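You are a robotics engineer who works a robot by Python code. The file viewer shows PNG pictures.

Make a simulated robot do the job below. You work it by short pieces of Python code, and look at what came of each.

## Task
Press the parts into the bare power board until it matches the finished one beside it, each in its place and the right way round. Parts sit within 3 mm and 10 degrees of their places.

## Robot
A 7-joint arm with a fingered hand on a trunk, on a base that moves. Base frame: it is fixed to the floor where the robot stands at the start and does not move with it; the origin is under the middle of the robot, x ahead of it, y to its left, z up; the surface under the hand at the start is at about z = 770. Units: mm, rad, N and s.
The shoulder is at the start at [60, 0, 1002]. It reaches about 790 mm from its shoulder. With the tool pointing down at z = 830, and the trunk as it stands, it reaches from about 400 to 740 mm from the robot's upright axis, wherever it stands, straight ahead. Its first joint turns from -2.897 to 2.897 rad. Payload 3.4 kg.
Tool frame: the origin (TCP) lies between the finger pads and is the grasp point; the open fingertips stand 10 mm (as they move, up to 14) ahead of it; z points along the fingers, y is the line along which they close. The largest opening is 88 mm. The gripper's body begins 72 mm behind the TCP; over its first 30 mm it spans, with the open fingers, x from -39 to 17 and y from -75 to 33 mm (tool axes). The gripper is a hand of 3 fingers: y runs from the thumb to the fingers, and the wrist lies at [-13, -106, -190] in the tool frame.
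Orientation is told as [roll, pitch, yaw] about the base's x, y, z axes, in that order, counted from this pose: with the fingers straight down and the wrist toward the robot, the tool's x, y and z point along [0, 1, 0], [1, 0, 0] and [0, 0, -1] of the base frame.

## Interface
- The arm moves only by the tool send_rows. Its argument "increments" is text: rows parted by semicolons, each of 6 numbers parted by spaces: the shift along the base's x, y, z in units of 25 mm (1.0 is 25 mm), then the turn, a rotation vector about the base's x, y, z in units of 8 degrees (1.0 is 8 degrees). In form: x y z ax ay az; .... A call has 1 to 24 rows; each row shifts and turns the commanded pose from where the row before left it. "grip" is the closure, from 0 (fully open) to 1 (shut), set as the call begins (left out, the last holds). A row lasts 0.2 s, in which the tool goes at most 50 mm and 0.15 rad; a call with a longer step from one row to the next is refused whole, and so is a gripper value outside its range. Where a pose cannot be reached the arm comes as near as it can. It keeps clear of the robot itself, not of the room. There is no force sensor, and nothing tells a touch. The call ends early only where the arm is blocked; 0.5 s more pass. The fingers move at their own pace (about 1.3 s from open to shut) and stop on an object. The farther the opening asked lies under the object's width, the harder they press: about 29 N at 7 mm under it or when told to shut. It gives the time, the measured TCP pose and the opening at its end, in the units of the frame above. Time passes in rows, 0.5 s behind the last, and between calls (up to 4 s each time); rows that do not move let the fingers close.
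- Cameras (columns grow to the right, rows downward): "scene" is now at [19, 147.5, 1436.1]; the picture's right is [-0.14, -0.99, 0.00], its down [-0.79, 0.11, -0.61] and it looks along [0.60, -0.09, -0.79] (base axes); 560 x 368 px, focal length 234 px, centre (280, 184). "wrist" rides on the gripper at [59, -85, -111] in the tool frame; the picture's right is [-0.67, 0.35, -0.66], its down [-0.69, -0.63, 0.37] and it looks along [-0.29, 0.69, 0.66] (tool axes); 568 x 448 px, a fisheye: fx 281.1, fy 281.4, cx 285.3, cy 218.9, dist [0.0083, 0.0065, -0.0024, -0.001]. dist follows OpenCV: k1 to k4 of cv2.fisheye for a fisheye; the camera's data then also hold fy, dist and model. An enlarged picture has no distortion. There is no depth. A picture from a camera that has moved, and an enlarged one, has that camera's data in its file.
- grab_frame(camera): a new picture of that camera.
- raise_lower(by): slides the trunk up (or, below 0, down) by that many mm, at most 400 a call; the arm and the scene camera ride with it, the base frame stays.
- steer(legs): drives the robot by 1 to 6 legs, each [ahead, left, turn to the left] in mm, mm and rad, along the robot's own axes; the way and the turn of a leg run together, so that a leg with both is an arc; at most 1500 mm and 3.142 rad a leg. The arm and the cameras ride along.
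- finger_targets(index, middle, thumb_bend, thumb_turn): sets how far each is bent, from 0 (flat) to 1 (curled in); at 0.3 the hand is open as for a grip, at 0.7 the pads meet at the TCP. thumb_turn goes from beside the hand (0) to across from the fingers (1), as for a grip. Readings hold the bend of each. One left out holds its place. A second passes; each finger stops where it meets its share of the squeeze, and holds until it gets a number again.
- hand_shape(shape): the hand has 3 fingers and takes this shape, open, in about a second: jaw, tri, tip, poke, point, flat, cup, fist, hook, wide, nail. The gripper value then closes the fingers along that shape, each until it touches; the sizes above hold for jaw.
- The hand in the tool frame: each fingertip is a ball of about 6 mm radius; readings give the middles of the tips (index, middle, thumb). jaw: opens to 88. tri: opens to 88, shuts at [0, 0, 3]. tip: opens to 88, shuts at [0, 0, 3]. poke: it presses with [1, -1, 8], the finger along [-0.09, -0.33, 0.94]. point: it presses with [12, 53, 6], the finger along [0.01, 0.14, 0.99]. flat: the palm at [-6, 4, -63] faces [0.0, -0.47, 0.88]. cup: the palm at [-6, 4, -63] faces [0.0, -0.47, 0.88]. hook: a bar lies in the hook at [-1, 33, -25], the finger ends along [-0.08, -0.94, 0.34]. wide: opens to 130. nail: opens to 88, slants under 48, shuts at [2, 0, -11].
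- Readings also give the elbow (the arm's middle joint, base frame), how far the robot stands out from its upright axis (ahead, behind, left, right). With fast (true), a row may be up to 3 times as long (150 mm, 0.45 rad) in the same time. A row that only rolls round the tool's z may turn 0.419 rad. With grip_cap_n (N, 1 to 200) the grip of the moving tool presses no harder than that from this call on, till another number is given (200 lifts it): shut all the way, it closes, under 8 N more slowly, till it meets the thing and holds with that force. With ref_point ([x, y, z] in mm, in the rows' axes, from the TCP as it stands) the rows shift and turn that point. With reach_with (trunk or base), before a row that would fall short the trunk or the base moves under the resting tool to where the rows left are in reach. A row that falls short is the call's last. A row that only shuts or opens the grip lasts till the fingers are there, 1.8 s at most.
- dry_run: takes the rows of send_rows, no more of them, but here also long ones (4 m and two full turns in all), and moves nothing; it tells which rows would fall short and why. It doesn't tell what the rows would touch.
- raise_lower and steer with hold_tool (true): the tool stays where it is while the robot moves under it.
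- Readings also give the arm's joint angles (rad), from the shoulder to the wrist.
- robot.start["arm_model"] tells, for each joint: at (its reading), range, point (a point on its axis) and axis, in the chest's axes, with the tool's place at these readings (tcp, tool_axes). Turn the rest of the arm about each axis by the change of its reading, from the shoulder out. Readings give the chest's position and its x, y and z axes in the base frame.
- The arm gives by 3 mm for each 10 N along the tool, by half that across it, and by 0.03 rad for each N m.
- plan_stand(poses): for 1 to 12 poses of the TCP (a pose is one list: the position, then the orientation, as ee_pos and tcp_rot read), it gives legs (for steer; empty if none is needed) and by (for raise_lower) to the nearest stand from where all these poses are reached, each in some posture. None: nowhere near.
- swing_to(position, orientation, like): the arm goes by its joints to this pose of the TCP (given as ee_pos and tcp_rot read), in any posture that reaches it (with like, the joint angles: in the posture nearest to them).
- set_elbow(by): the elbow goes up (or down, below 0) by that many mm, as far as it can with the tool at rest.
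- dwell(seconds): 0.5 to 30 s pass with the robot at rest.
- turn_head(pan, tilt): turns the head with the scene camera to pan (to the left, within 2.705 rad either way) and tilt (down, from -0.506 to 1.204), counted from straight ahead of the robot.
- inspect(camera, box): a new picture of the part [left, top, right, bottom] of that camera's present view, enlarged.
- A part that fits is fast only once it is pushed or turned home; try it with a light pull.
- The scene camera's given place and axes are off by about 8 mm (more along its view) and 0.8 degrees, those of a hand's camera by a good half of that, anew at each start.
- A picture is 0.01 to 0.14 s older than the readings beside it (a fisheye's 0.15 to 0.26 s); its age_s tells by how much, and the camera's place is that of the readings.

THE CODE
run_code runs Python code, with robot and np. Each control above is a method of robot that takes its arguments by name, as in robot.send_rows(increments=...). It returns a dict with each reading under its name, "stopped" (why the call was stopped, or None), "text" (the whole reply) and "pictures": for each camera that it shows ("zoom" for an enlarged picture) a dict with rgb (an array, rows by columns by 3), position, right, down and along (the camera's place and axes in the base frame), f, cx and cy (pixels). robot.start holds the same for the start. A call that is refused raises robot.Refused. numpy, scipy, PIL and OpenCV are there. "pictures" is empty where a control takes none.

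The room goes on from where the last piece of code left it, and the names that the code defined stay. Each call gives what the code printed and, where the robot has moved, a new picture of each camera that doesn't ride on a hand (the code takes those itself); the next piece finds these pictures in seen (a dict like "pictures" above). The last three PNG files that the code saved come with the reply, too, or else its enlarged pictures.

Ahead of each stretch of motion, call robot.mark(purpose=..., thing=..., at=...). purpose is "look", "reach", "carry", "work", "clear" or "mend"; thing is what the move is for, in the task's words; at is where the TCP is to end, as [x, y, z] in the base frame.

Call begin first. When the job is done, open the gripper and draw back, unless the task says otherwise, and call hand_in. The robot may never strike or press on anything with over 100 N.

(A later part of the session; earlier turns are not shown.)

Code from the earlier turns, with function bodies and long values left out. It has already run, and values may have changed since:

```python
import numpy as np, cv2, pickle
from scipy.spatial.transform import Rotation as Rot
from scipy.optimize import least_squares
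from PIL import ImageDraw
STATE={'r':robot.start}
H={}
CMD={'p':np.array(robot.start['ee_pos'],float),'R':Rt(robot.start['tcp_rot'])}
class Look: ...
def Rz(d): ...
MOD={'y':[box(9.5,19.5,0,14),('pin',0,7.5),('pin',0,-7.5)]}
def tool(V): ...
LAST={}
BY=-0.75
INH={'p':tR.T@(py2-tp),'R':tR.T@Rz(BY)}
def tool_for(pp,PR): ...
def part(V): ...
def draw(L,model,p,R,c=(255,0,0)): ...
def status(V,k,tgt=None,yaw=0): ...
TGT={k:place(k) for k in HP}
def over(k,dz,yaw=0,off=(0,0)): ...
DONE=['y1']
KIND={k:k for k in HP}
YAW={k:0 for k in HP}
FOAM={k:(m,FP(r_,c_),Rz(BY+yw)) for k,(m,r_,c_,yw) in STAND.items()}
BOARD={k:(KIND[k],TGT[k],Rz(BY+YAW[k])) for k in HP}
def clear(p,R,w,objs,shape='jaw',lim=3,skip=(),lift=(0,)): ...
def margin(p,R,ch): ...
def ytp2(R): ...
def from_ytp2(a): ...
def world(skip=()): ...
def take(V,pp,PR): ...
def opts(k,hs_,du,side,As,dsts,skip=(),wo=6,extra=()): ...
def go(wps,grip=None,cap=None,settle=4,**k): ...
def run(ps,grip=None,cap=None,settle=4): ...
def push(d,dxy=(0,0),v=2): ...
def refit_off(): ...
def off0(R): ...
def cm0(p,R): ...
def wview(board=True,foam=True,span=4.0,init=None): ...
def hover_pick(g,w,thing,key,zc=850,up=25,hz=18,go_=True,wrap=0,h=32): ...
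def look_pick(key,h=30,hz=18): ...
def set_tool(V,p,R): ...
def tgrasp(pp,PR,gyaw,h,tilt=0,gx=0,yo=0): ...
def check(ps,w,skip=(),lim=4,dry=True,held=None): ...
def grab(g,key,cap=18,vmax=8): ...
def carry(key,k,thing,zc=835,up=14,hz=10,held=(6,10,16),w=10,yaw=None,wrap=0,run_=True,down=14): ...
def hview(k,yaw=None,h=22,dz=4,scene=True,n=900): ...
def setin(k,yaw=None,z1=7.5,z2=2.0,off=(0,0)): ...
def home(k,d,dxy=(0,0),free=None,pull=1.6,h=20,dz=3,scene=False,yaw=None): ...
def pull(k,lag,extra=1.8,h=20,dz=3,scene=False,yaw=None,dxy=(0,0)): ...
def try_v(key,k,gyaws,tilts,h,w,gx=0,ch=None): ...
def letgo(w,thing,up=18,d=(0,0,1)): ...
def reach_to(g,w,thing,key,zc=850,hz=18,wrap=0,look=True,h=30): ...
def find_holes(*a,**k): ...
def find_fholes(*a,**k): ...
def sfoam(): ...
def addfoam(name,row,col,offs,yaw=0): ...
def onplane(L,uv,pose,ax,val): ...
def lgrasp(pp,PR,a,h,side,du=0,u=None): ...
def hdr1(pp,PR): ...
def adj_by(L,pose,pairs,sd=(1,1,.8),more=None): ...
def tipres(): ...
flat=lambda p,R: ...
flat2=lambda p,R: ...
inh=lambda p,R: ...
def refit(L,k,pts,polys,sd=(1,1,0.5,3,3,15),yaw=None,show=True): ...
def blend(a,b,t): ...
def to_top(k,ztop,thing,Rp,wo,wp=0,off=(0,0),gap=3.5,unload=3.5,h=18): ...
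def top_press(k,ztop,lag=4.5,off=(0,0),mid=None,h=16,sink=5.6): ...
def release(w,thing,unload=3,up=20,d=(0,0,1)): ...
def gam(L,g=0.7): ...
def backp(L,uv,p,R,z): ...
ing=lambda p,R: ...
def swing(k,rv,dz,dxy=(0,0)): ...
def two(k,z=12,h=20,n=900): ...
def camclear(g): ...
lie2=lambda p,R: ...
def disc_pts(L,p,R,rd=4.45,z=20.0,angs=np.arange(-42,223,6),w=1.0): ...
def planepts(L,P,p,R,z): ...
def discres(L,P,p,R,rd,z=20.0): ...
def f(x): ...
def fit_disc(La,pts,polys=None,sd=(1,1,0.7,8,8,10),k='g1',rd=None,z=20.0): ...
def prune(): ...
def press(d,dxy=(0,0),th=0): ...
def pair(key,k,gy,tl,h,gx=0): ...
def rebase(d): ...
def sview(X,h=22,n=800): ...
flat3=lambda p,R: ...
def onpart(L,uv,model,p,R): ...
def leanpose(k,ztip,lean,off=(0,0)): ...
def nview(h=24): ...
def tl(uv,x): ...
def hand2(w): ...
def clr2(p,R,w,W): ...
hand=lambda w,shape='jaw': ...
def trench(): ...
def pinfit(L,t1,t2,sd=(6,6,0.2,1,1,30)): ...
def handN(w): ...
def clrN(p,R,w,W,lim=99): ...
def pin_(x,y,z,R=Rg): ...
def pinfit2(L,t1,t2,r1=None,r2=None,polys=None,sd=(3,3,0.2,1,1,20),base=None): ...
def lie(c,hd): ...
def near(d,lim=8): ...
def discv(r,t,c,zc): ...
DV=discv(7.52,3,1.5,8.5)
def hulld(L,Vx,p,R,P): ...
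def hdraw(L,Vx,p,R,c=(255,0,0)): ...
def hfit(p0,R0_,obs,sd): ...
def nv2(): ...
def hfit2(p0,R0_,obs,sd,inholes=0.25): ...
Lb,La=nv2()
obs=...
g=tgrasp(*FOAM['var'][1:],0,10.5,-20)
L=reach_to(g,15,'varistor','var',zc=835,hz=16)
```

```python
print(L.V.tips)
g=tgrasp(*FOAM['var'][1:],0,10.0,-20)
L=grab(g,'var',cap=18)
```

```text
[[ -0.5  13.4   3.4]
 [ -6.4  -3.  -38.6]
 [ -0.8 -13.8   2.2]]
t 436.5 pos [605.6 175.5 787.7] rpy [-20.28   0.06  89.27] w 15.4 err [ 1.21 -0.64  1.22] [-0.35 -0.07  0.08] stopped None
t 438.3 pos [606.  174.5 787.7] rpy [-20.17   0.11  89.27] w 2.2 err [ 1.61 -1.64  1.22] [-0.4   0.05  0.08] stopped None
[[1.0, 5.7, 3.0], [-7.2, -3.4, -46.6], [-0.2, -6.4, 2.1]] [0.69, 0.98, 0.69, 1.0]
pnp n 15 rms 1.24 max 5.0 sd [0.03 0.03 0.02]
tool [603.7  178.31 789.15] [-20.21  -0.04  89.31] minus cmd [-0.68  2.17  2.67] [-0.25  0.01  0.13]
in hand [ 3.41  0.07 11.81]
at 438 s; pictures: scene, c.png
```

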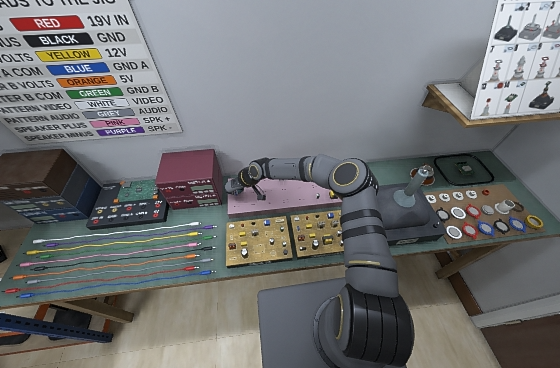

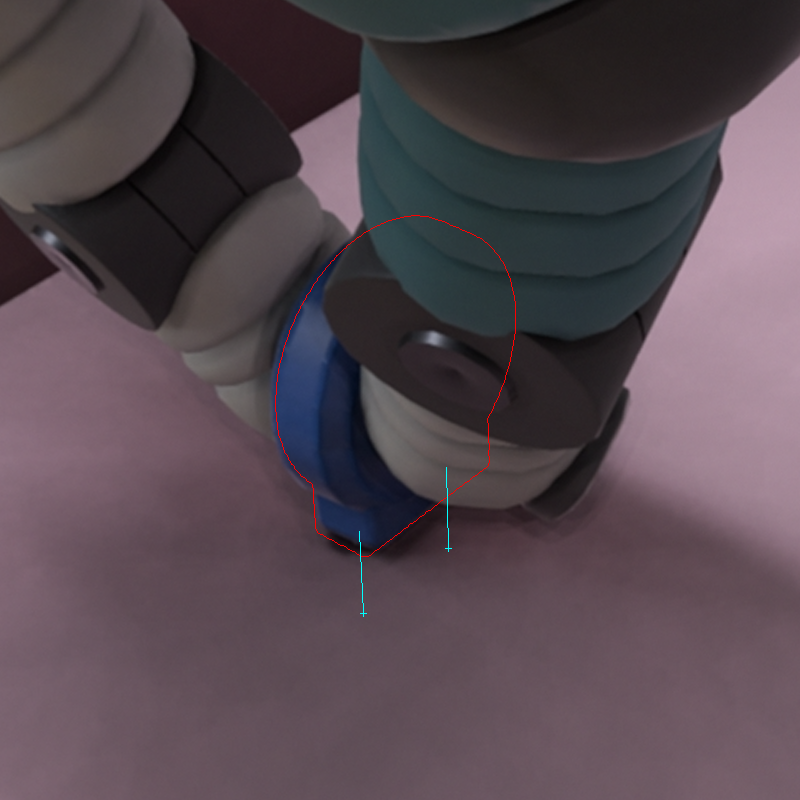

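```python
if carry('var','var','varistor',zc=825,held=(3,8,18),w=4):
    addfoam('va',1,0,[(0,3.75),(0,-3.75)],90) if False else None
    L,LS=hview('var',h=18,n=1000)
```

```text
seat [427.9  199.71 784.24] [ 89.31  -0.04 -20.21] {}
10 rows; near: {'held-foam': (0, 0.2)}
every row is in reach
t 441.2 pos [430.4 197.3 792.8] rpy [-20.28   0.06  89.21] w 2.2 err [ 1.85 -0.98  1.38] [-0.09 -0.08 -0.1 ] stopped None
[[0.8, 5.6, 2.8], [-7.2, -2.1, -49.5], [0.0, -5.4, 2.3]]
pnp n 10 rms 0.50 max 1.3 sd [0.06 0.05 0.03]
tool [428.19 199.45 794.73] [-20.23   0.03  89.33] minus cmd [-0.36  1.17  3.32] [-0.06 -0.02  0.02]
part-target [ 0.3  -0.27 10.5 ] tips [ 0.3  -0.28  4.5 ] rot [-0.06 -0.02  0.02]
pnp n 24 rms 0.19 max 0.7 sd [0.8  0.78 0.32]
at 441 s; pictures: scene, a.png
```

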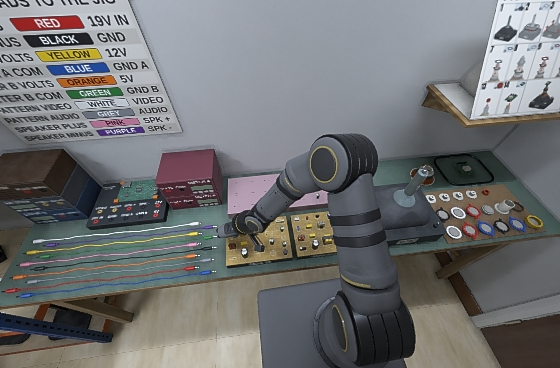

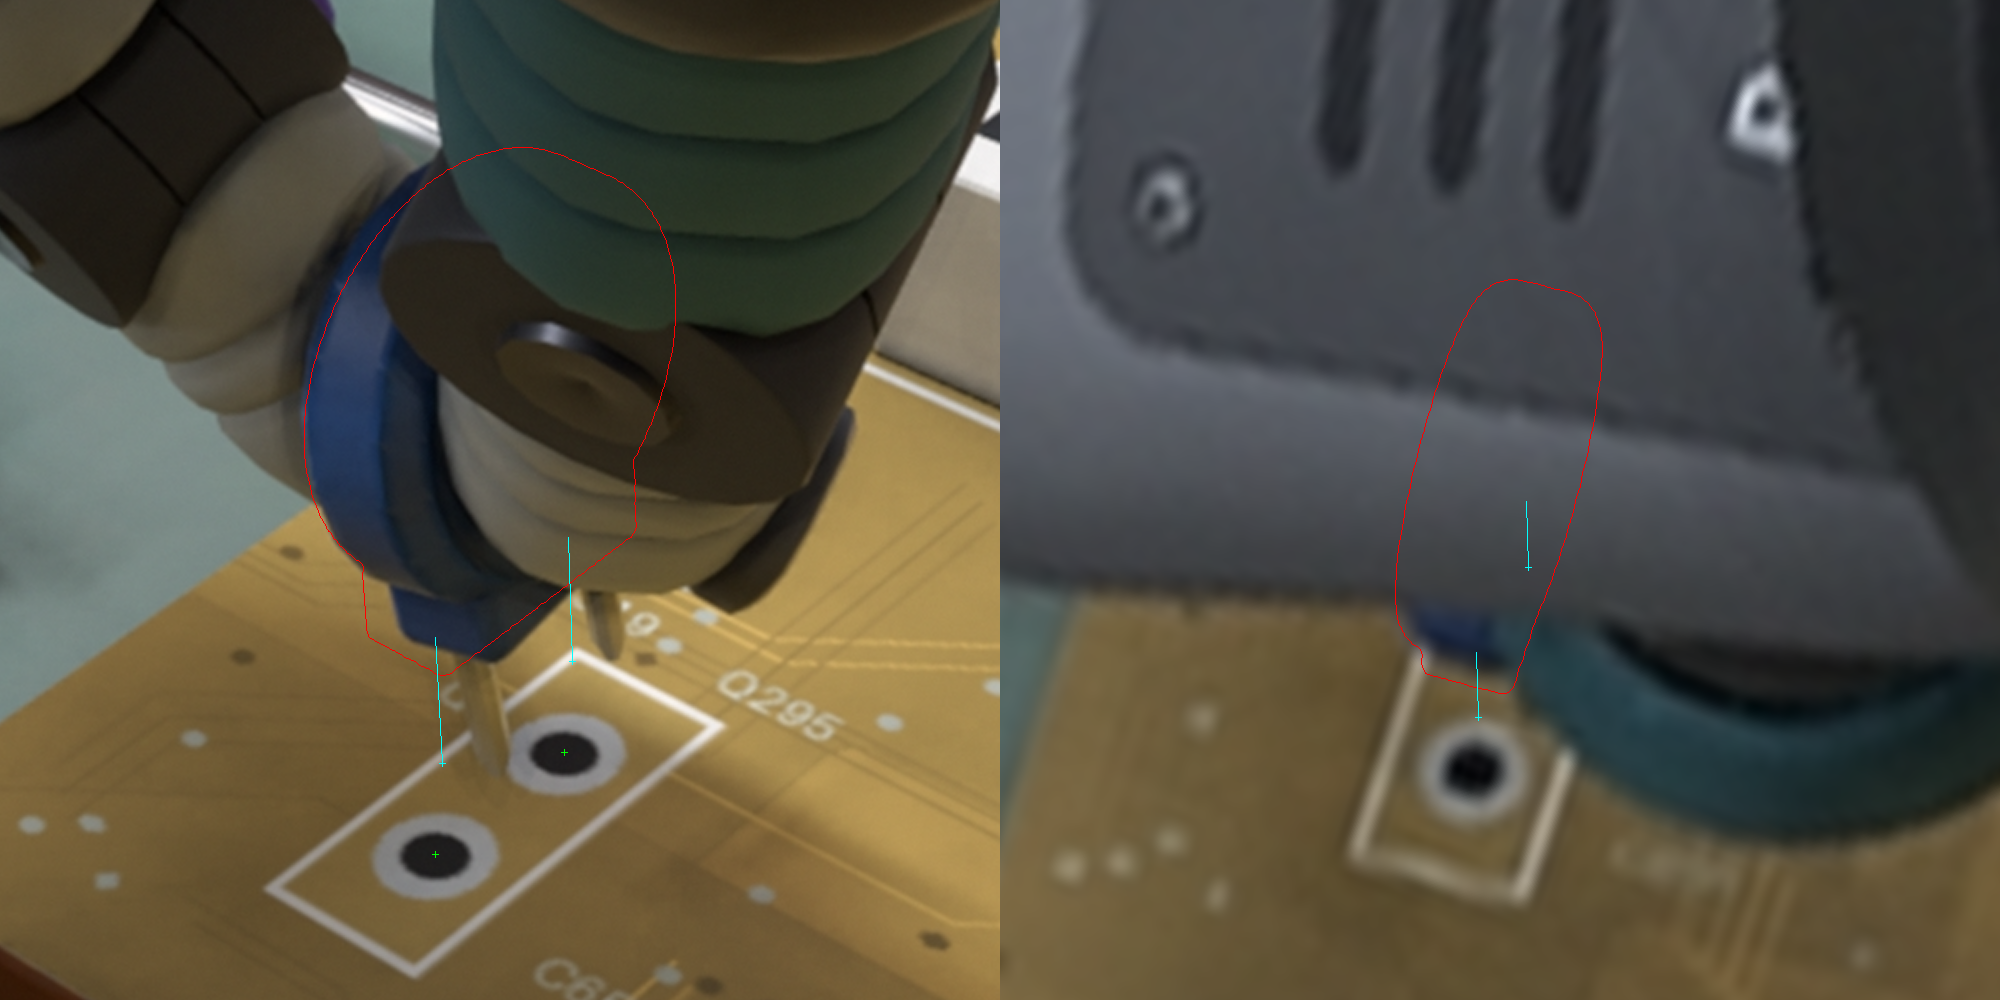

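```python
V=L.V; pp,PR=part(V)
Lb=Look(V,pp+[0,0,3],h=13,n=1100); Lb.im=gam(Lb,0.55); Lb.im.save('a.png')
```

```text
at 441 s; pictures: a.png
```

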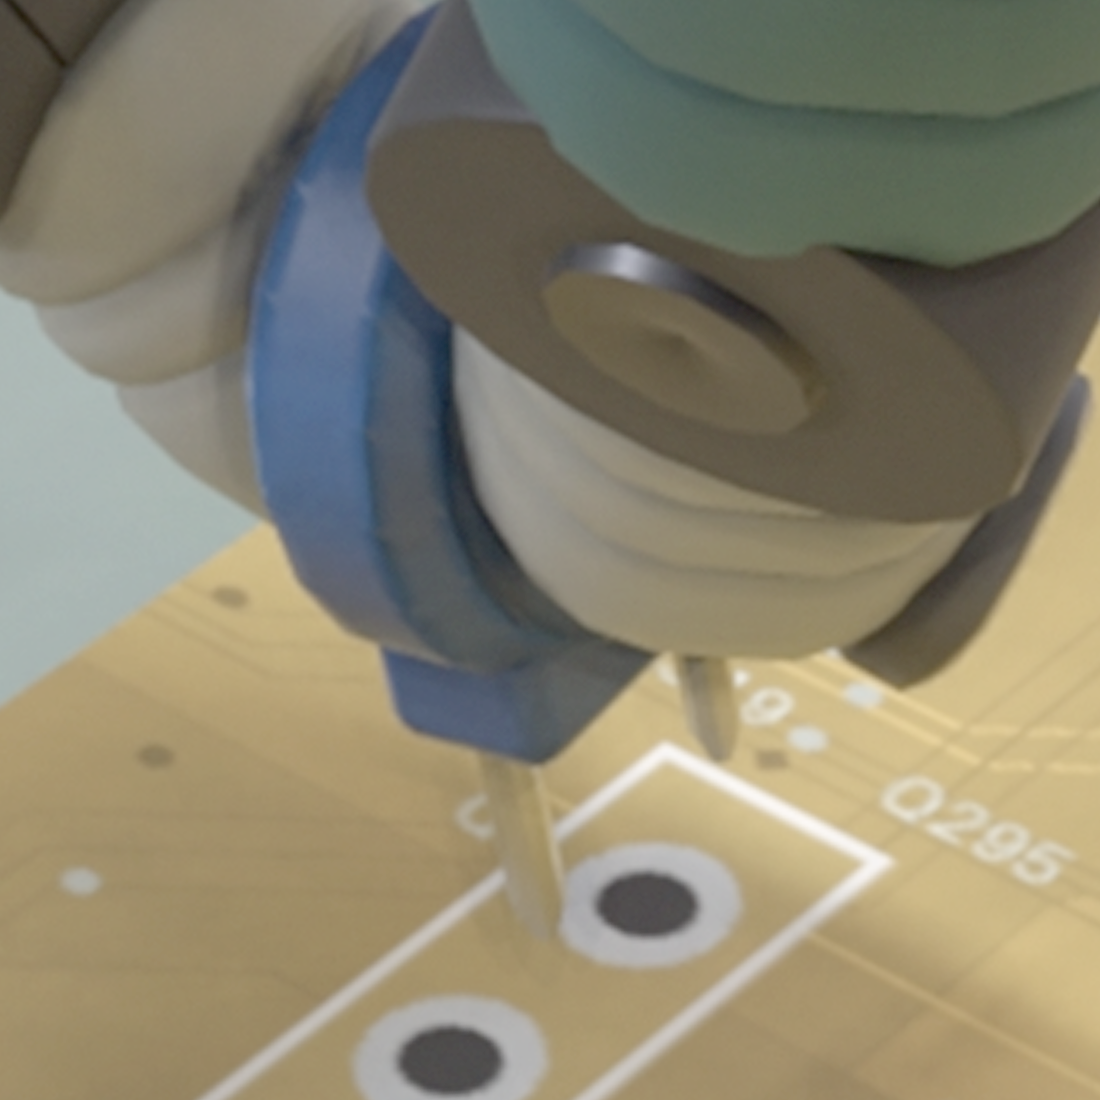

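```python
def gfit(k,p0,R0_,obs,sd,piv=(0,0,9),yaw=None,pr=True):
    # obs: (Look, sigma px, point pairs, [(vertices, silhouette points)], [(A,B,points on the line AB)])
    yaw=YAW[k] if yaw is None else yaw; sd=np.array(sd,float); piv=np.array(piv,float)
    def ps_(x):
        R=Rot.from_rotvec(np.radians(x[3:])).as_matrix()@R0_; return p0+R0_@piv+x[:3]-R@piv,R
    def f(x):
        p,R=ps_(x); out=[]
        for L,sig,pts,hs,ls in obs:
            for X,uv in pts: out.append((L.uv(p+R@np.array(X,float))[0]-uv)/sig)
            for Vx,P in hs: out.append(hulld(L,Vx,p,R,P)/sig)
            for A,B,P in ls:
                a,b=L.uv(p+np.array([A,B],float)@R.T); n=np.array([b[1]-a[1],a[0]-b[0]]); n/=np.linalg.norm(n); out.append((np.array(P,float)-a)@n/sig)
        return np.concatenate(out+[x/sd])
    s=least_squares(f,np.zeros(6),jac=lambda x:np.array([(f(x+h)-f(x-h))/0.04 for h in np.eye(6)*0.02]).T); print(s.fun.round(1),'sd',np.sqrt(np.diag(np.linalg.inv(s.jac.T@s.jac))))
    q=ps_(s.x); print('x',s.x,'base',q[0]-TGT[k],'tips',q[0]+q[1]@[0,0,-6]-TGT[k],'rot',np.degrees(Rot.from_matrix(q[1]@Rz(BY+yaw).T).as_rotvec())); return q
def boxv(a,b,z0,z1,c=0.4): return np.array([[sx*(a/2-c*(i!=0)),sy*(b/2-c*(i!=1)),(z0+z1)/2+sz*((z1-z0)/2-c*(i!=2))] for sx in(1,-1) for sy in(1,-1) for sz in(1,-1) for i in range(3)])
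VD=discv(8,2.5,1.2,9.5); VB=boxv(4,11,0,3.5,0.3)
obs=[(Lb,4,[((0,3.75,-6),(546,941)),((0,-3.75,-6),(722,762))],[(VD,[(435,8),(385,45),(330,115),(290,180),(262,280),(252,380),(262,480),(298,580),(345,628)]),(VB,[(385,660),(395,705),(425,736),(480,748),(525,761),(570,737),(610,698),(650,660)])],[((0,3.75,0),(0,3.75,-6),[(508,757)]),((0,-3.75,0),(0,-3.75,-6),[(702,657)])])]
q=gfit('var',pp,PR,obs,(0.8,0.6,0.8,10,10,10),piv=(0,0,10))
A=Lb.im.copy(); Lb.d=ImageDraw.Draw(Lb.im); hdraw(Lb,VD,*q); hdraw(Lb,VB,*q); draw(Lb,MOD['var'][2:],*q,(255,0,0)); Lb.im.save('a.png'); Lb.im=A
```

```text
[-0.5 -3.3  0.9 -1.2 -1.6  0.  -0.6  0.1 -0.4  0.4  1.   3.   3.2 -1.7 -1.5 -3.8 -5.2 -2.9  0.3 -0.2 -0.5  0.5 -0.9  1.   2.1 -0.9 -0.8 -0.2  0.3] sd [0.35 0.35 0.38 0.42 0.38 0.68]
x [ 0.81  1.25 -0.69 -8.36 -2.45  3.34] base [ 1.58 -0.46  9.92] tips [ 1.86 -1.33  3.99] rot [-8.42 -2.47  3.37]
at 441 s; pictures: a.png
```

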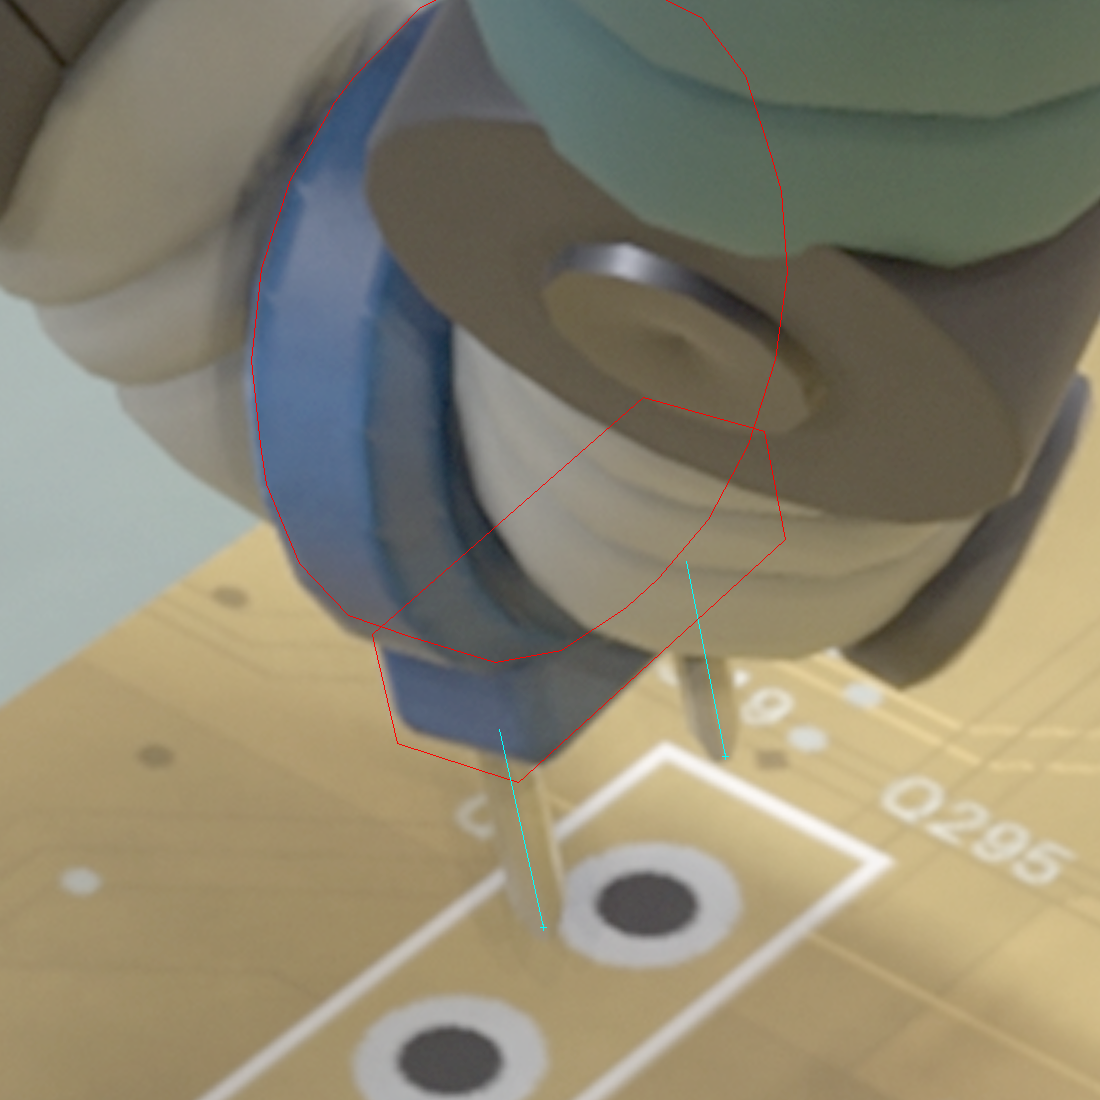

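```python
for zc,bl in ((9,10),(9.5,10),(9,10.5)):
    VD=discv(8,2.5,1.25,zc); VB=boxv(4,bl,0,3.5,0.3)
    obs=[(Lb,4,[((0,3.75,-6),(546,941)),((0,-3.75,-6),(722,762))],[(VD,[(435,8),(385,45),(330,115),(290,180),(262,280),(252,380),(262,480),(298,580),(345,628)]),(VB,[(385,660),(395,705),(425,736),(480,748),(525,761),(570,737),(610,698),(650,660)])],[((0,3.75,0),(0,3.75,-6),[(508,757)]),((0,-3.75,0),(0,-3.75,-6),[(702,657)])])]
    q=gfit('var',pp,PR,obs,(0.6,0.4,0.6,10,10,10),piv=(0,0,10))
```

```text
[-0.5 -1.7  0.4  0.2 -0.8  0.4 -0.5  0.4 -0.7 -0.3  0.6  0.8  0.4  1.2  1.4 -0.8 -1.7 -1.7  0.5  0.2  0.   1.  -0.  -0.5  1.1  0.9 -0.9 -0.2  0.4] sd [0.27 0.27 0.29 0.38 0.39 0.74]
x [-0.3   0.44  0.52 -9.34 -1.63  4.49] base [ 0.35 -1.44 11.15] tips [ 0.56 -2.41  5.24] rot [-9.4  -1.65  4.52]
[-1.8 -2.3  0.3 -0.7 -1.3  0.4 -0.6 -0.  -0.9 -0.4  0.1  1.6  1.9  0.9  0.9 -1.3 -2.9 -3.2 -0.  -0.5 -0.8  1.7 -0.3  0.   1.4 -0.  -0.8 -0.3  0.3] sd [0.27 0.27 0.29 0.37 0.37 0.69]
x [ 0.    0.57 -0.01 -7.74 -2.74  3.01] base [ 0.81 -1.03 10.59] tips [ 1.12 -1.84  4.65] rot [-7.8  -2.76  3.04]
[-0.6 -2.3  1.   0.  -1.   0.4 -0.3  0.3 -0.5  0.   0.8  1.5  1.  -0.5 -0.3 -1.8 -2.9 -2.   1.   0.5  0.1  0.9 -0.7 -0.2  1.4  0.7 -0.9 -0.1  0.4] sd [0.27 0.27 0.29 0.38 0.39 0.7 ]
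x [-0.11  0.54  0.44 -9.38 -1.48  3.78] base [ 0.5  -1.35 11.07] tips [ 0.68 -2.33  5.15] rot [-9.44 -1.5   3.8 ]
at 441 s; pictures: none, as the robot has not moved
```

```python
VD=discv(8,2.5,1.25,9); VB=boxv(4,10,0,3.5,0.3)
MOD['var']=[('disc',8,5,9,1.5),('box',4,10,0,3.5,0,0,0.4),('pin',0,3.75),('pin',0,-3.75)]
obs=[(Lb,4,obs[0][2],[(VD,obs[0][3][0][1]),(VB,obs[0][3][1][1])],obs[0][4])]
q=gfit('var',pp,PR,obs,(0.6,0.3,0.6,10,10,10),piv=(0,0,10)); take(V,*q)
gs=tool_for(TGT['var'],Rz(BY+90)); print(ytp2(gs[1]),clear(*gs,4,world(),'tip',5),clear(*gs,14,world(),'tip',5),margin(*gs,STATE['r']['chest position'])[:2])
r=go([over('var',7.8,90)],vmax=3,wmax=0.06); print(r['fingertips'])
V=wview(foam=False); pp,PR=status(V,'var',yaw=90)
Lb=Look(V,pp+[0,0,3],h=13,n=1100); Lb.im=gam(Lb,0.55); Lb.d=ImageDraw.Draw(Lb.im); hdraw(Lb,VD,pp,PR); hdraw(Lb,VB,pp,PR); draw(Lb,MOD['var'][2:],pp,PR,(255,0,0)); Lb.dot([H['var',0],H['var',1]],(0,255,0)); Lb.im.save('a.png')
```

```text
[-0.5 -1.7  0.4  0.1 -0.9  0.4 -0.5  0.4 -0.7 -0.2  0.6  0.8  0.4  1.2  1.3 -0.8 -1.7 -1.8  0.5  0.1 -0.   1.  -0.1 -0.7  1.1  1.1 -0.9 -0.2  0.4] sd [0.23 0.23 0.25 0.36 0.39 0.74]
x [-0.41  0.33  0.64 -9.23 -1.66  4.48] base [ 0.24 -1.54 11.27] tips [ 0.45 -2.5   5.35] rot [-9.3  -1.68  4.5 ]
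in hand [ 3.19 -1.19 11.07]
[ 84.65  -9.17 -18.05] {'board': 1.1, 'By1': 3.1} {'board': 0.3, 'By1': -0.1} (np.float64(0.0002840267953929323), np.float64(0.4192777054112784))
t 443.3 pos [431.1 198.3 789.2] rpy [-17.99  -9.11  84.68] w 2.2 err [2.42 0.31 1.19] [-0.11  0.05  0.07] stopped None
[[0.8, 5.6, 2.8], [-7.2, -2.1, -49.5], [-0.2, -5.9, 2.1]]
pnp n 9 rms 0.48 max 1.2 sd [0.05 0.05 0.03]
tool [427.63 199.83 791.53] [-17.97  -9.25  84.83] minus cmd [-1.05  1.84  3.52] [0.02 0.06 0.22]
part-target [-0.7   0.69  8.  ] tips [-0.71  0.7   2.  ] rot [0.09 0.08 0.2 ]
at 443 s; pictures: scene, a.png
```

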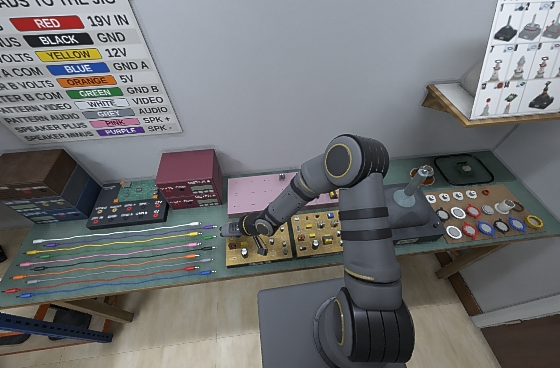

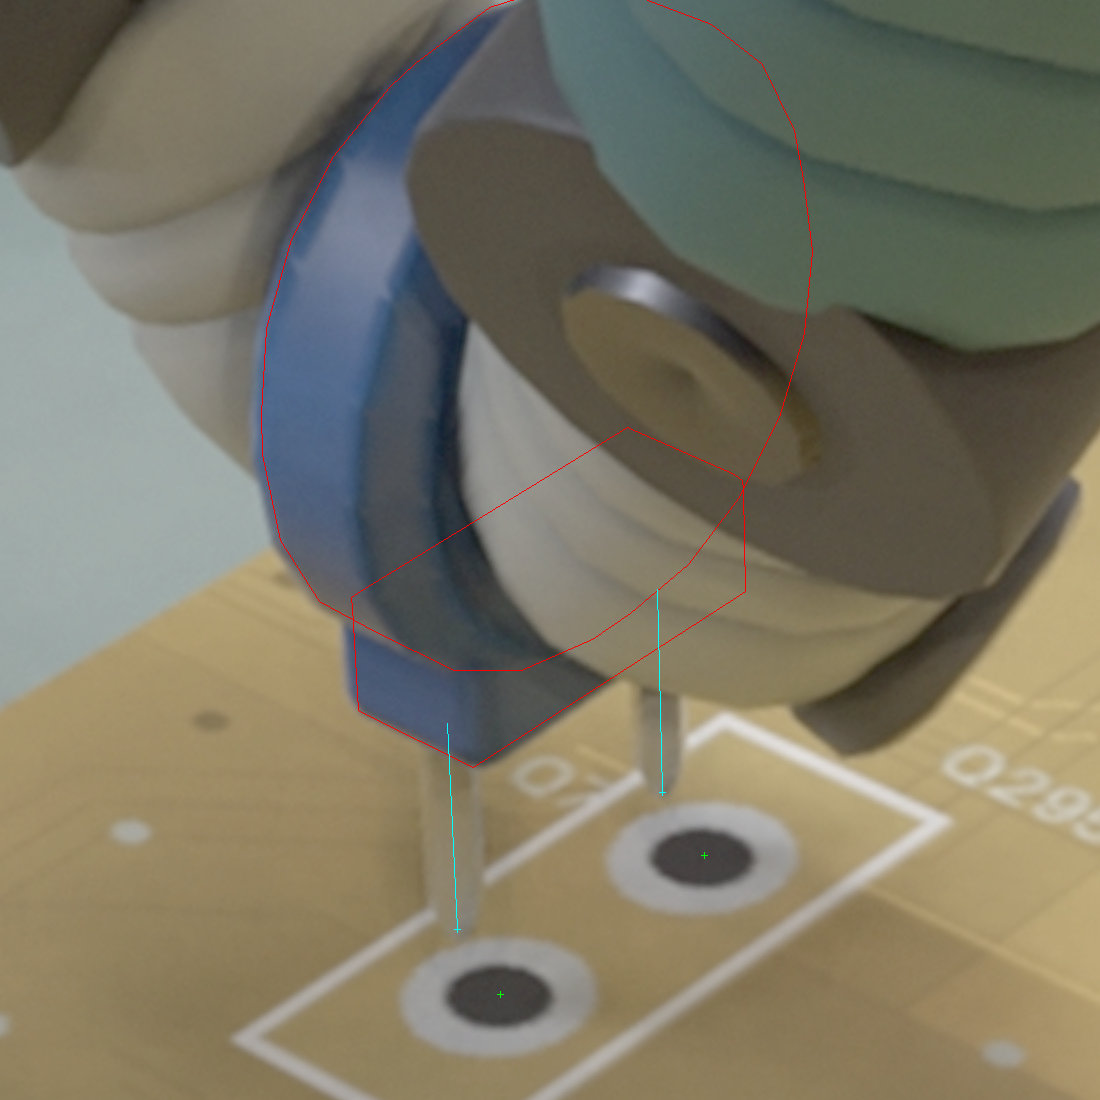

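```python
print(near(clr2(*gs,1,world())),near(clr2(*gs,9,world())))
robot.mark(purpose='work',thing='varistor',at=list(gs[0]))
setin('var',z1=6.9,z2=2.8)
def vv(k='var',hs=None,z=5,h=14):
    V=wview(foam=False,span=6); pp,PR=status(V,k,yaw=YAW[k])
    Lb=Look(V,TGT[k]+[0,0,z],h=h,n=1100); Lb.im=gam(Lb,0.55); Lb.d=ImageDraw.Draw(Lb.im)
    for Vx in hs or (VD,VB): hdraw(Lb,Vx,pp,PR); hdraw(Lb,Vx,TGT[k],Rz(BY+YAW[k]),(0,0,255))
    Lb.im.save('a.png'); return Lb
Lb=vv()
```

```text
{'board': 1.2, 'By1': 3.8} {'board': 0.5, 'By1': 1.7}
t 445.3 pos [432.2 196.3 786.7] rpy [-18.22  -9.22  84.63] w 2.2 err [ 2.84 -1.02  3.89] [ 0.06 -0.11  0.18] stopped None
[[0.8, 5.6, 2.8], [-7.2, -2.1, -49.5], [-0.2, -5.9, 2.1]]
pnp n 9 rms 0.80 max 2.1 sd [0.05 0.05 0.02]
tool [428.73 198.73 787.29] [-18.14  -9.36  84.87] minus cmd [-0.63  1.41  4.47] [ 0.21 -0.05  0.44]
part-target [ 0.43 -0.4   3.76] tips [ 0.44 -0.38 -2.24] rot [ 0.18 -0.1   0.21]
at 445 s; pictures: scene, a.png
```

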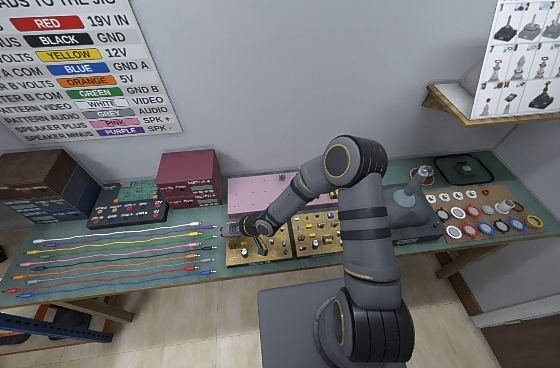

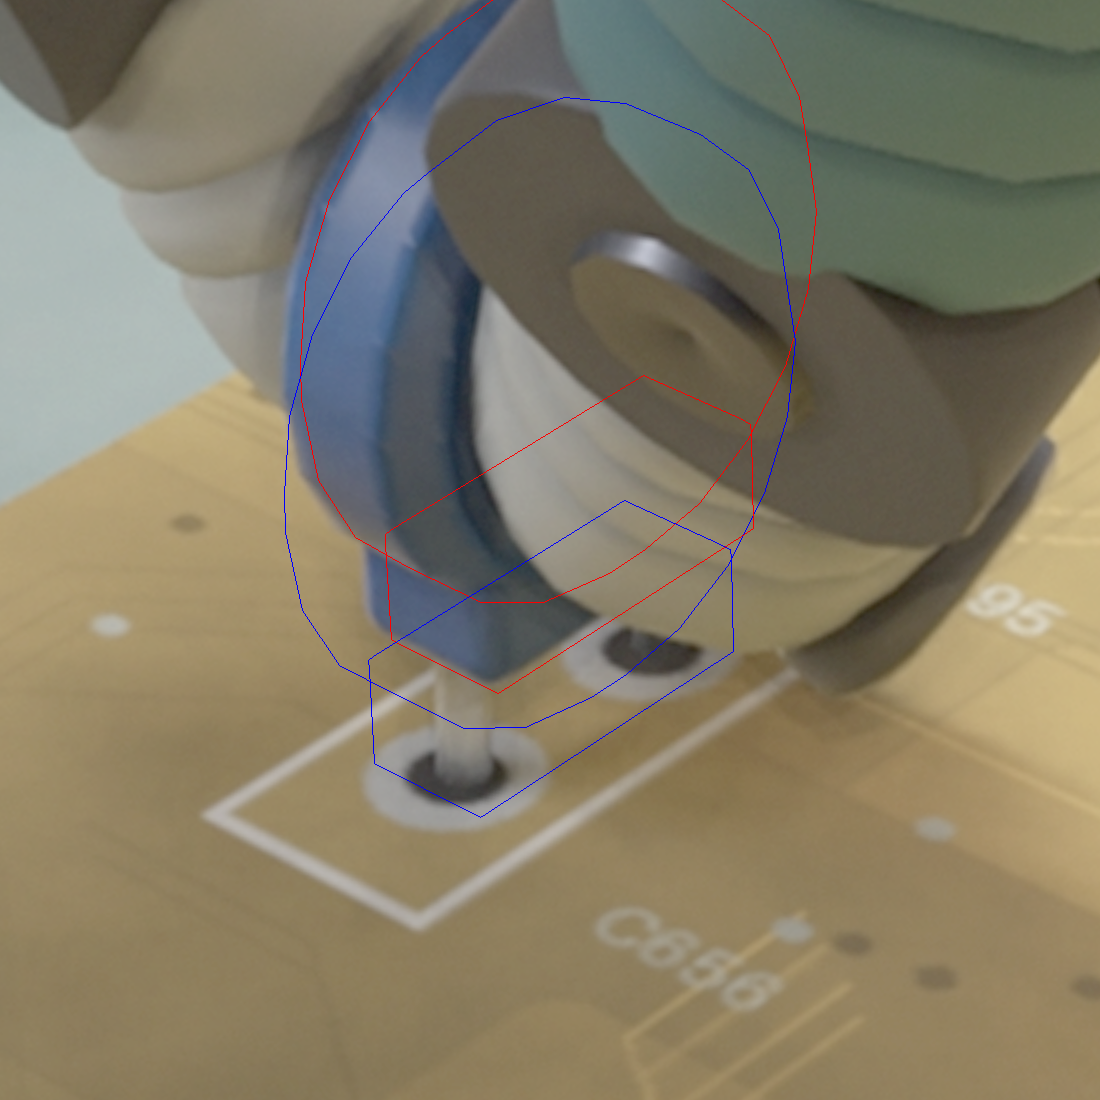

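```python
r=go([(CMD['p']+[-0.3,0.3,-6.3],CMD['R'])],vmax=2,cap=22); print(r['fingertips'])
Lb=vv()
```

```text
t 447.2 pos [429.7 197.  781.4] rpy [-18.33  -9.28  84.74] w 2.1 err [ 0.64 -0.62  4.89] [ 0.11 -0.23  0.27] stopped None
[[0.8, 5.6, 2.8], [-7.2, -2.1, -49.5], [0.3, -6.3, 1.5]]
pnp n 7 rms 1.23 max 3.8 sd [0.13 0.04 0.08]
tool [428.23 199.11 782.47] [-18.15  -9.33  84.86] minus cmd [-0.83  1.49  5.96] [ 0.17 -0.06  0.42]
part-target [-0.07 -0.02 -1.06] tips [-0.06 -0.01 -7.06] rot [ 0.15 -0.11  0.2 ]
at 447 s; pictures: scene, a.png
```

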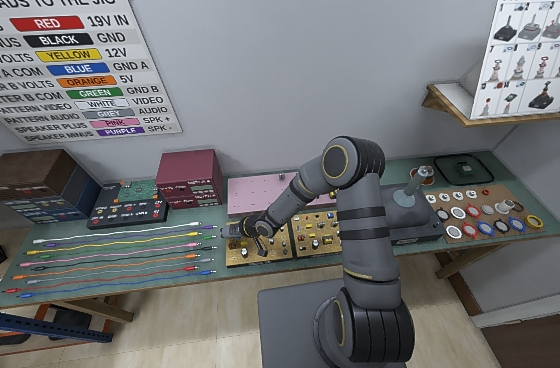

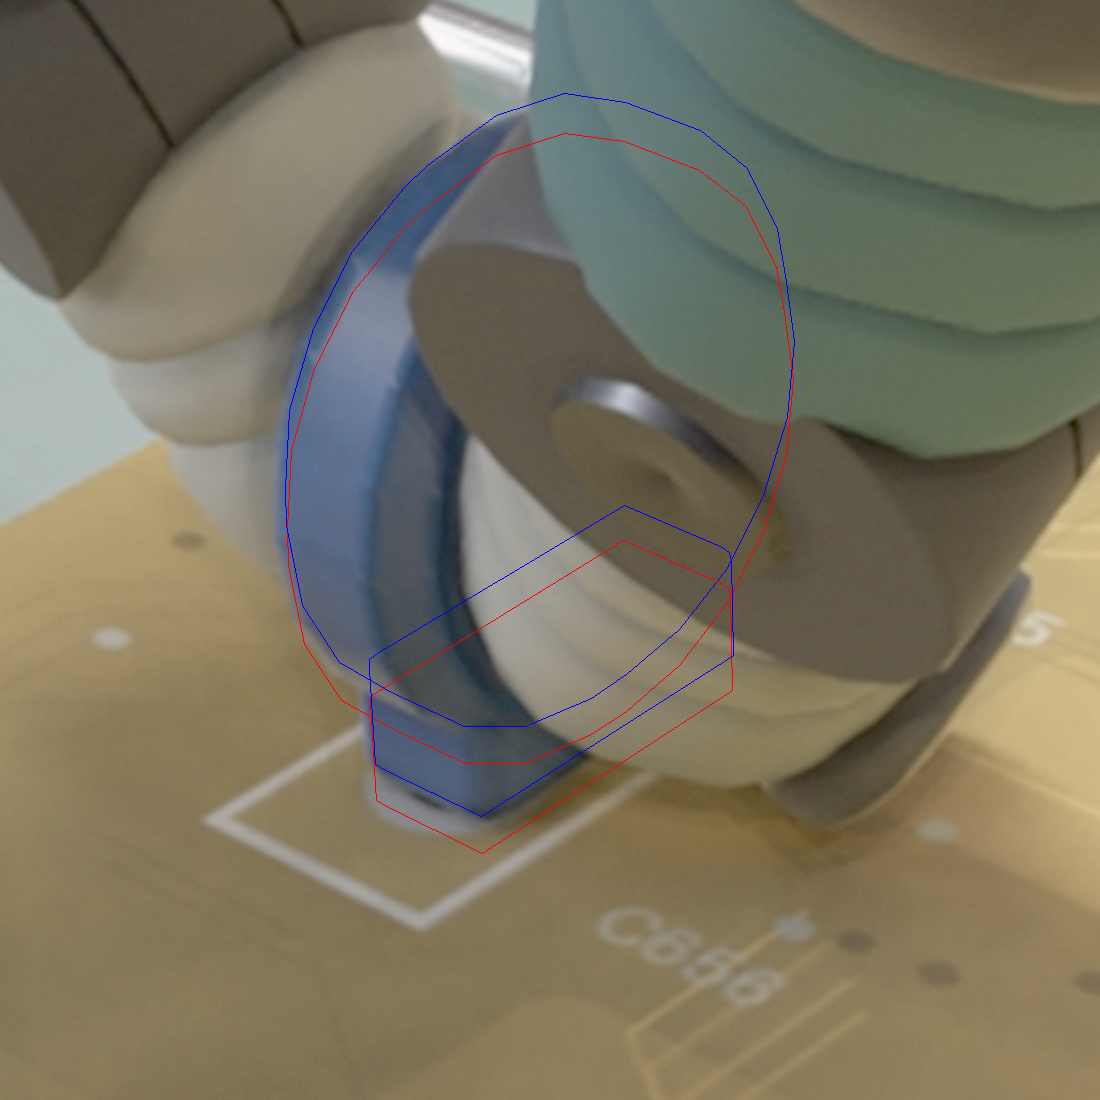

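```python
r=go([(CMD['p']+[0,0,-1.2],CMD['R'])],vmax=2,settle=3); print(r['fingertips'])
Lb=vv()
```

```text
t 448.5 pos [429.8 197.  781.6] rpy [-18.33  -9.28  84.74] w 1.2 err [ 0.74 -0.62  6.29] [ 0.11 -0.23  0.27] stopped None
[[0.8, 5.6, 2.8], [-7.2, -2.1, -49.5], [-0.3, -6.3, 2.1]]
pnp n 6 rms 0.59 max 2.0 sd [0.13 0.04 0.07]
tool [428.49 199.31 782.66] [-18.06  -9.25  84.86] minus cmd [-0.57  1.69  7.35] [0.11 0.04 0.44]
part-target [ 0.18  0.17 -0.86] tips [ 0.18  0.17 -6.86] rot [ 0.08 -0.02  0.22]
at 449 s; pictures: scene, a.png
```

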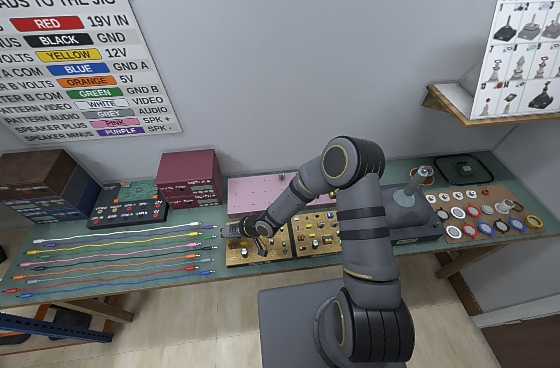

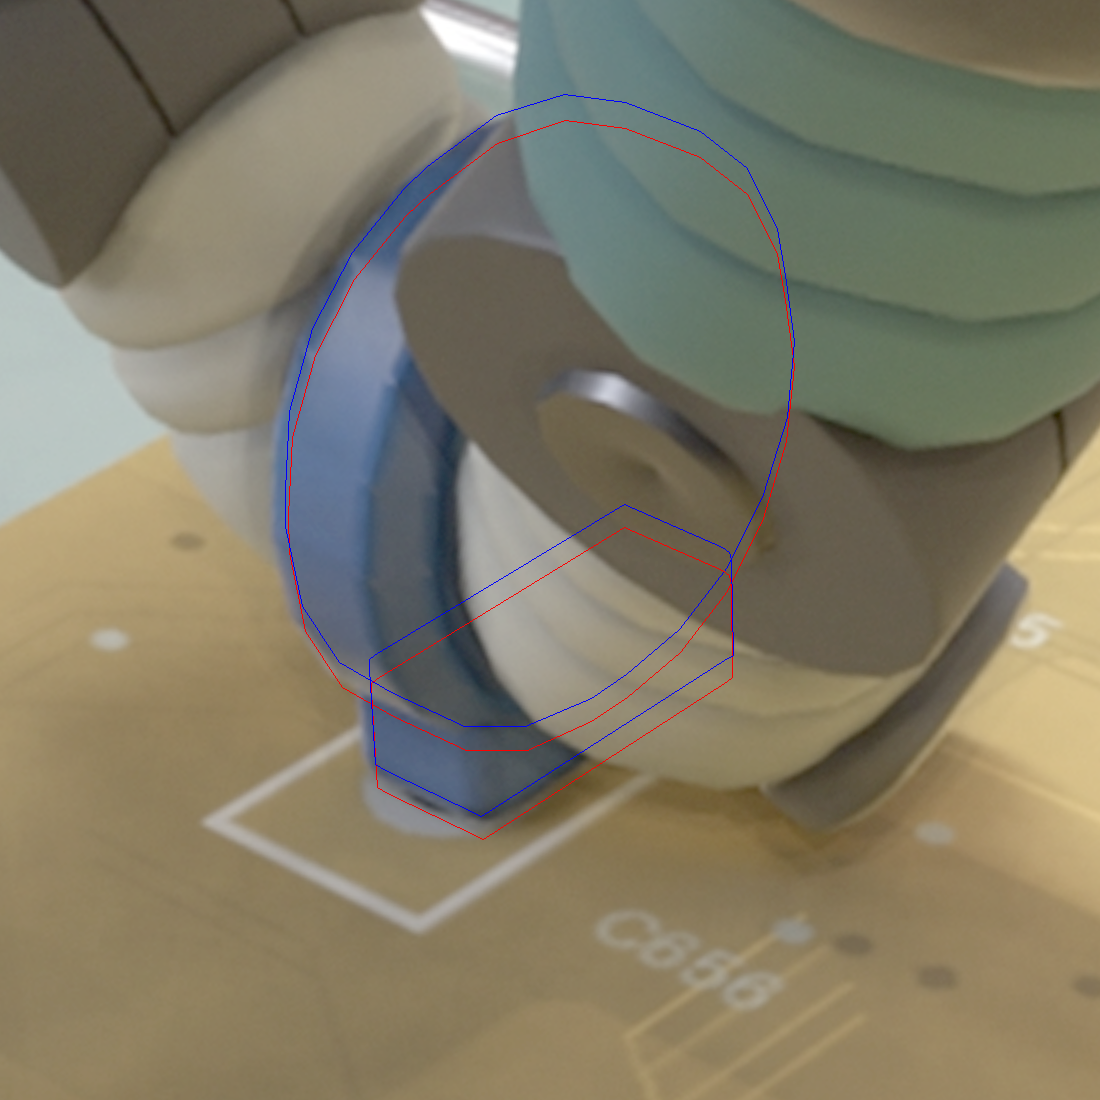

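```python
DONE.append('var'); prune()
print({k:BOARD[k][1][:2].round().tolist() for k in BOARD}); print(YAW)
for k in ('g2','trafo','br2','bridge','hs2'): print(k,MOD[KIND[k]])
try_v('gB','g2',[-90,0],[-20],14.5,10)
try_v('trafo','trafo',[-90,0],[-15],20,22)
try_v('br','br2',[-90,-120,0],[-20],18,10)
try_v('bridge','bridge',[0,90],[-20],11,6)
try_v('hs','hs2',[-90,0],[-20],21,10,gx=4)
```

```text
{'white': [466.0, 198.0], 'fuse': [466.0, 160.0], 'ntc': [467.0, 122.0], 'relay': [462.0, 74.0], 'hdr': [464.0, 27.0], 'var': [429.0, 200.0], 'y1': [430.0, 162.0], 'hs1': [425.0, 119.0], 'hs2': [422.0, 71.0], 'g1': [429.0, 25.0], 'g2': [401.0, 25.0], 'g3': [373.0, 25.0], 'choke': [392.0, 197.0], 'y2': [394.0, 158.0], 'trafo': [374.0, 110.0], 'br1': [388.0, 65.0], 'br2': [353.0, 66.0], 'bridge': [353.0, 199.0], 'big': [357.0, 157.0], 'drum': [346.0, 26.0]}
{'white': 0, 'fuse': 0, 'ntc': 0, 'relay': 0, 'hdr': 0, 'var': 90, 'y1': 0, 'hs1': 0, 'hs2': 0, 'g1': 0, 'g2': 0, 'g3': 0, 'choke': 0, 'y2': 0, 'trafo': 0, 'br1': 0, 'br2': 0, 'bridge': 0, 'big': 0, 'drum': 180}
g2 [('cyl', 6.25, 0, 20, 0, 0, 1.2), ('pin', 0, 2.75), ('pin', 0, -2.75)]
trafo [('box', 28, 32, 0, 4, 0, 0), ('box', 11, 33, 4, 28, 0, 0), ('box', 27, 20, 5, 23, 0, 0, 2.5), ('pin', np.float64(11.0), np.float64(6.0)), ('pin', np.float64(11.0), np.float64(-6.0)), ('pin', np.float64(-11.0), np.float64(11.0)), ('pin', np.float64(-11.0), np.float64(-11.0))]
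br2 [('cyl', 8, 0, 25, 0, 0, 1.2), ('pin', 0, 3.75), ('pin', 0, -3.75)]
bridge [('box', 5, 22, 0, 17, 0, 0, 0.3), ('pin', 0, 7.5), ('pin', 0, -7.5)]
hs2 [('box', 11.5, 24, 0, 28, 4.25, 0), ('box', 4.5, 10, 4, 20, -3.75, 0), ('pin', 0, 9), ('pin', 0, -9)]
-90 -20 pick [ 89.   0. -20.] 0 0.93 {} | place [-91.   0. -20.] 0 0.86 {}
0 -20 pick [179.   0. -20.] 2 0.05 {} | place [ -1.   0. -20.] 0 0.17 {'Bg3': -2.0, 'Bg1': -4.7}
-90 -15 pick [ -1.   0. -15.] 0 0.56 {} | place [-91.   0. -15.] 0 0.73 {}
0 -15 pick [ 89.   0. -15.] 0 0.8 {} | place [ -1.  -0. -15.] 0 0.26 {}
-90 -20 pick [ 89.   0. -20.] 0 0.77 {} | place [-91.   0. -20.] 0 0.76 {}
-120 -20 pick [ 59.   0. -20.] 0 1.01 {} | place [-121.    0.  -20.] 0 0.62 {}
0 -20 pick [179.   0. -20.] 56 0.08 {'wall': -14.7} | place [ -1.   0. -20.] 0 0.14 {'Bbr1': -1.9}
0 -20 pick [ 89.   0. -20.] 0 0.81 {} | place [ -1.   0. -20.] 0 0.6 {'Bchoke': 1.2}
90 -20 pick [179.   0. -20.] 84 0.15 {'wall': -71.4} | place [ 89.   0. -20.] 0 0.21 {}
-90 -20 pick [ 89.   0. -20.] 0 0.89 {} | place [-91.   0. -20.] 0 0.72 {}
0 -20 pick [179.   0. -20.] 78 0.15 {'wall': -68.3} | place [ -1.   0. -20.] 0 0.34 {}
at 449 s; pictures: none, as the robot has not moved
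```

```python
release(10,'varistor',unload=5.0,up=15)
g=tgrasp(*FOAM['gB'][1:],-90,14.5,-20)
L=reach_to(g,22,'green capacitor','gB',zc=850,hz=16)
```

```text
at grasp {}
13 rows; near: {}
every row is in reach
t 453.9 pos [ 547.5 -131.9  809.9] rpy [-19.94   0.34  89.15] w 17.5 err [2.21 0.45 2.6 ] [-0.34  0.07 -0.1 ] stopped None
pnp n 25 rms 0.50 max 1.7 sd [0.05 0.06 0.04]
tool [ 546.1  -131.22  811.4 ] [-19.87   0.22  89.28] minus cmd [0.8  1.13 4.09] [-0.22  0.13  0.03]
at 454 s; pictures: scene, a.png
```

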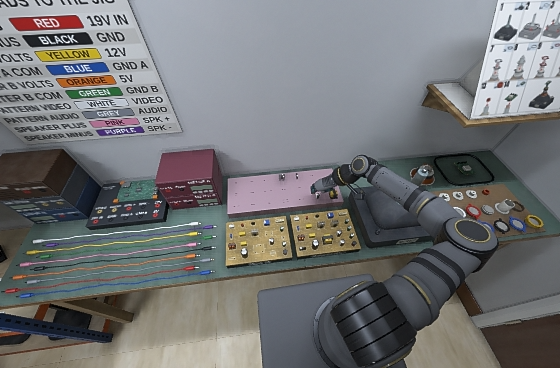

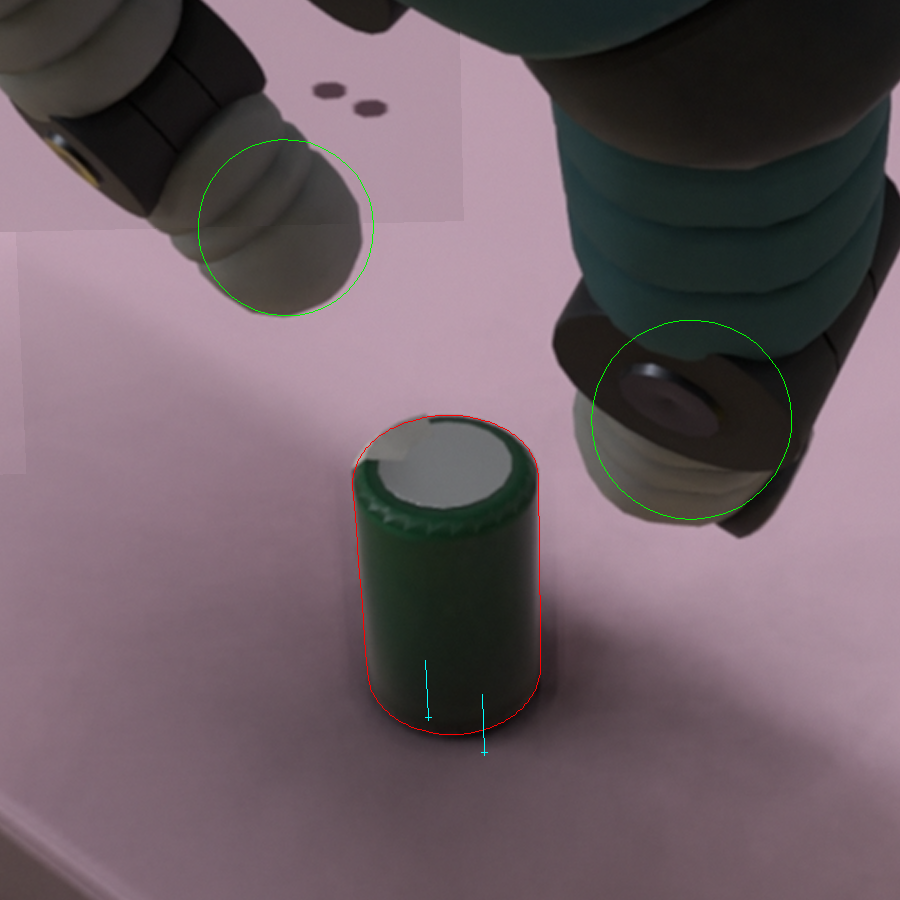

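```python
import linecache
src=[(k,''.join(v[2])) for k,v in linecache.cache.items() if len(v)>2 and 'robot' in ''.join(v[2]) or (len(v)>2 and 'grab(' in ''.join(v[2]))]
print(len(src))
for k,s in src:
    if ("grab(" in s) and ("'g" in s) and len(s)<2500 and 'def grab' not in s: print('---',k); print(s)
```

```text
81
--- code155
Lg=grab(g,'gA',cap=21)
print(carry('gA','g3','green capacitor',held=(6.3,6.3,20),w=7,up=16,zc=845,hz=11,down=16,run_=False))

--- code173
pose=q; FOAM['gL']=('g',*q)
g=lgrasp(*pose,50,13.5,1,0.6); print(g[0]+g[1]@[0.4,0,2.8])
Lg=grab(g,'gL',cap=16,vmax=6); print(tool(Lg.V)[0]+g[1]@[0.4,0,2.8])
at 454 s; pictures: none, as the robot has not moved
```

```python
print(L.V.tips)
g=tgrasp(*FOAM['gB'][1:],-90,14.5,-20); g=(g[0]-g[1]@[0.4,0,0],g[1])
Lg=grab(g,'gB',cap=17)
V=Lg.V; print('pinch in part',[INH['R'].T@(V.tips[i]-INH['p']) for i in (0,2)])
print(carry('gB','g2','green capacitor',held=(6.3,6.3,20),w=7,up=16,zc=850,hz=11,down=18,run_=False))
```

```text
[[ -0.6  16.6   4. ]
 [ -6.8  -3.6 -39.5]
 [ -0.7 -17.6   3.8]]
t 455.1 pos [ 545.1 -132.6  792.9] rpy [-20.05  -0.23  89.21] w 17.5 err [ 0.89 -0.55  2.74] [ 0.01  0.08 -0.01] stopped None
t 457.0 pos [ 545.2 -132.6  792.9] rpy [-20.05  -0.23  89.21] w 5.6 err [ 0.99 -0.55  2.74] [ 0.01  0.08 -0.01] stopped None
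[[0.7, 8.8, 3.0], [-7.5, -2.8, -48.1], [0.3, -9.9, 2.3]] [0.67, 1.0, 0.67, 1.0]
pnp n 21 rms 0.61 max 1.6 sd [0.06 0.06 0.04]
tool [ 544.43 -130.23  793.82] [-19.94  -0.32  89.29] minus cmd [0.22 1.82 3.65] [0.1  0.19 0.06]
in hand [ 4.93 -0.78 16.21]
pinch in part [array([ 0.53, -9.5 , 13.92]), array([ 0.39,  9.2 , 14.61])]
seat [402.28  24.32 788.9 ] [-90.71  -0.32 -19.94] {}
28 rows; near: {'held-foam': (0, -0.4)}
every row is in reach
False
at 457 s; pictures: scene, c.png
```

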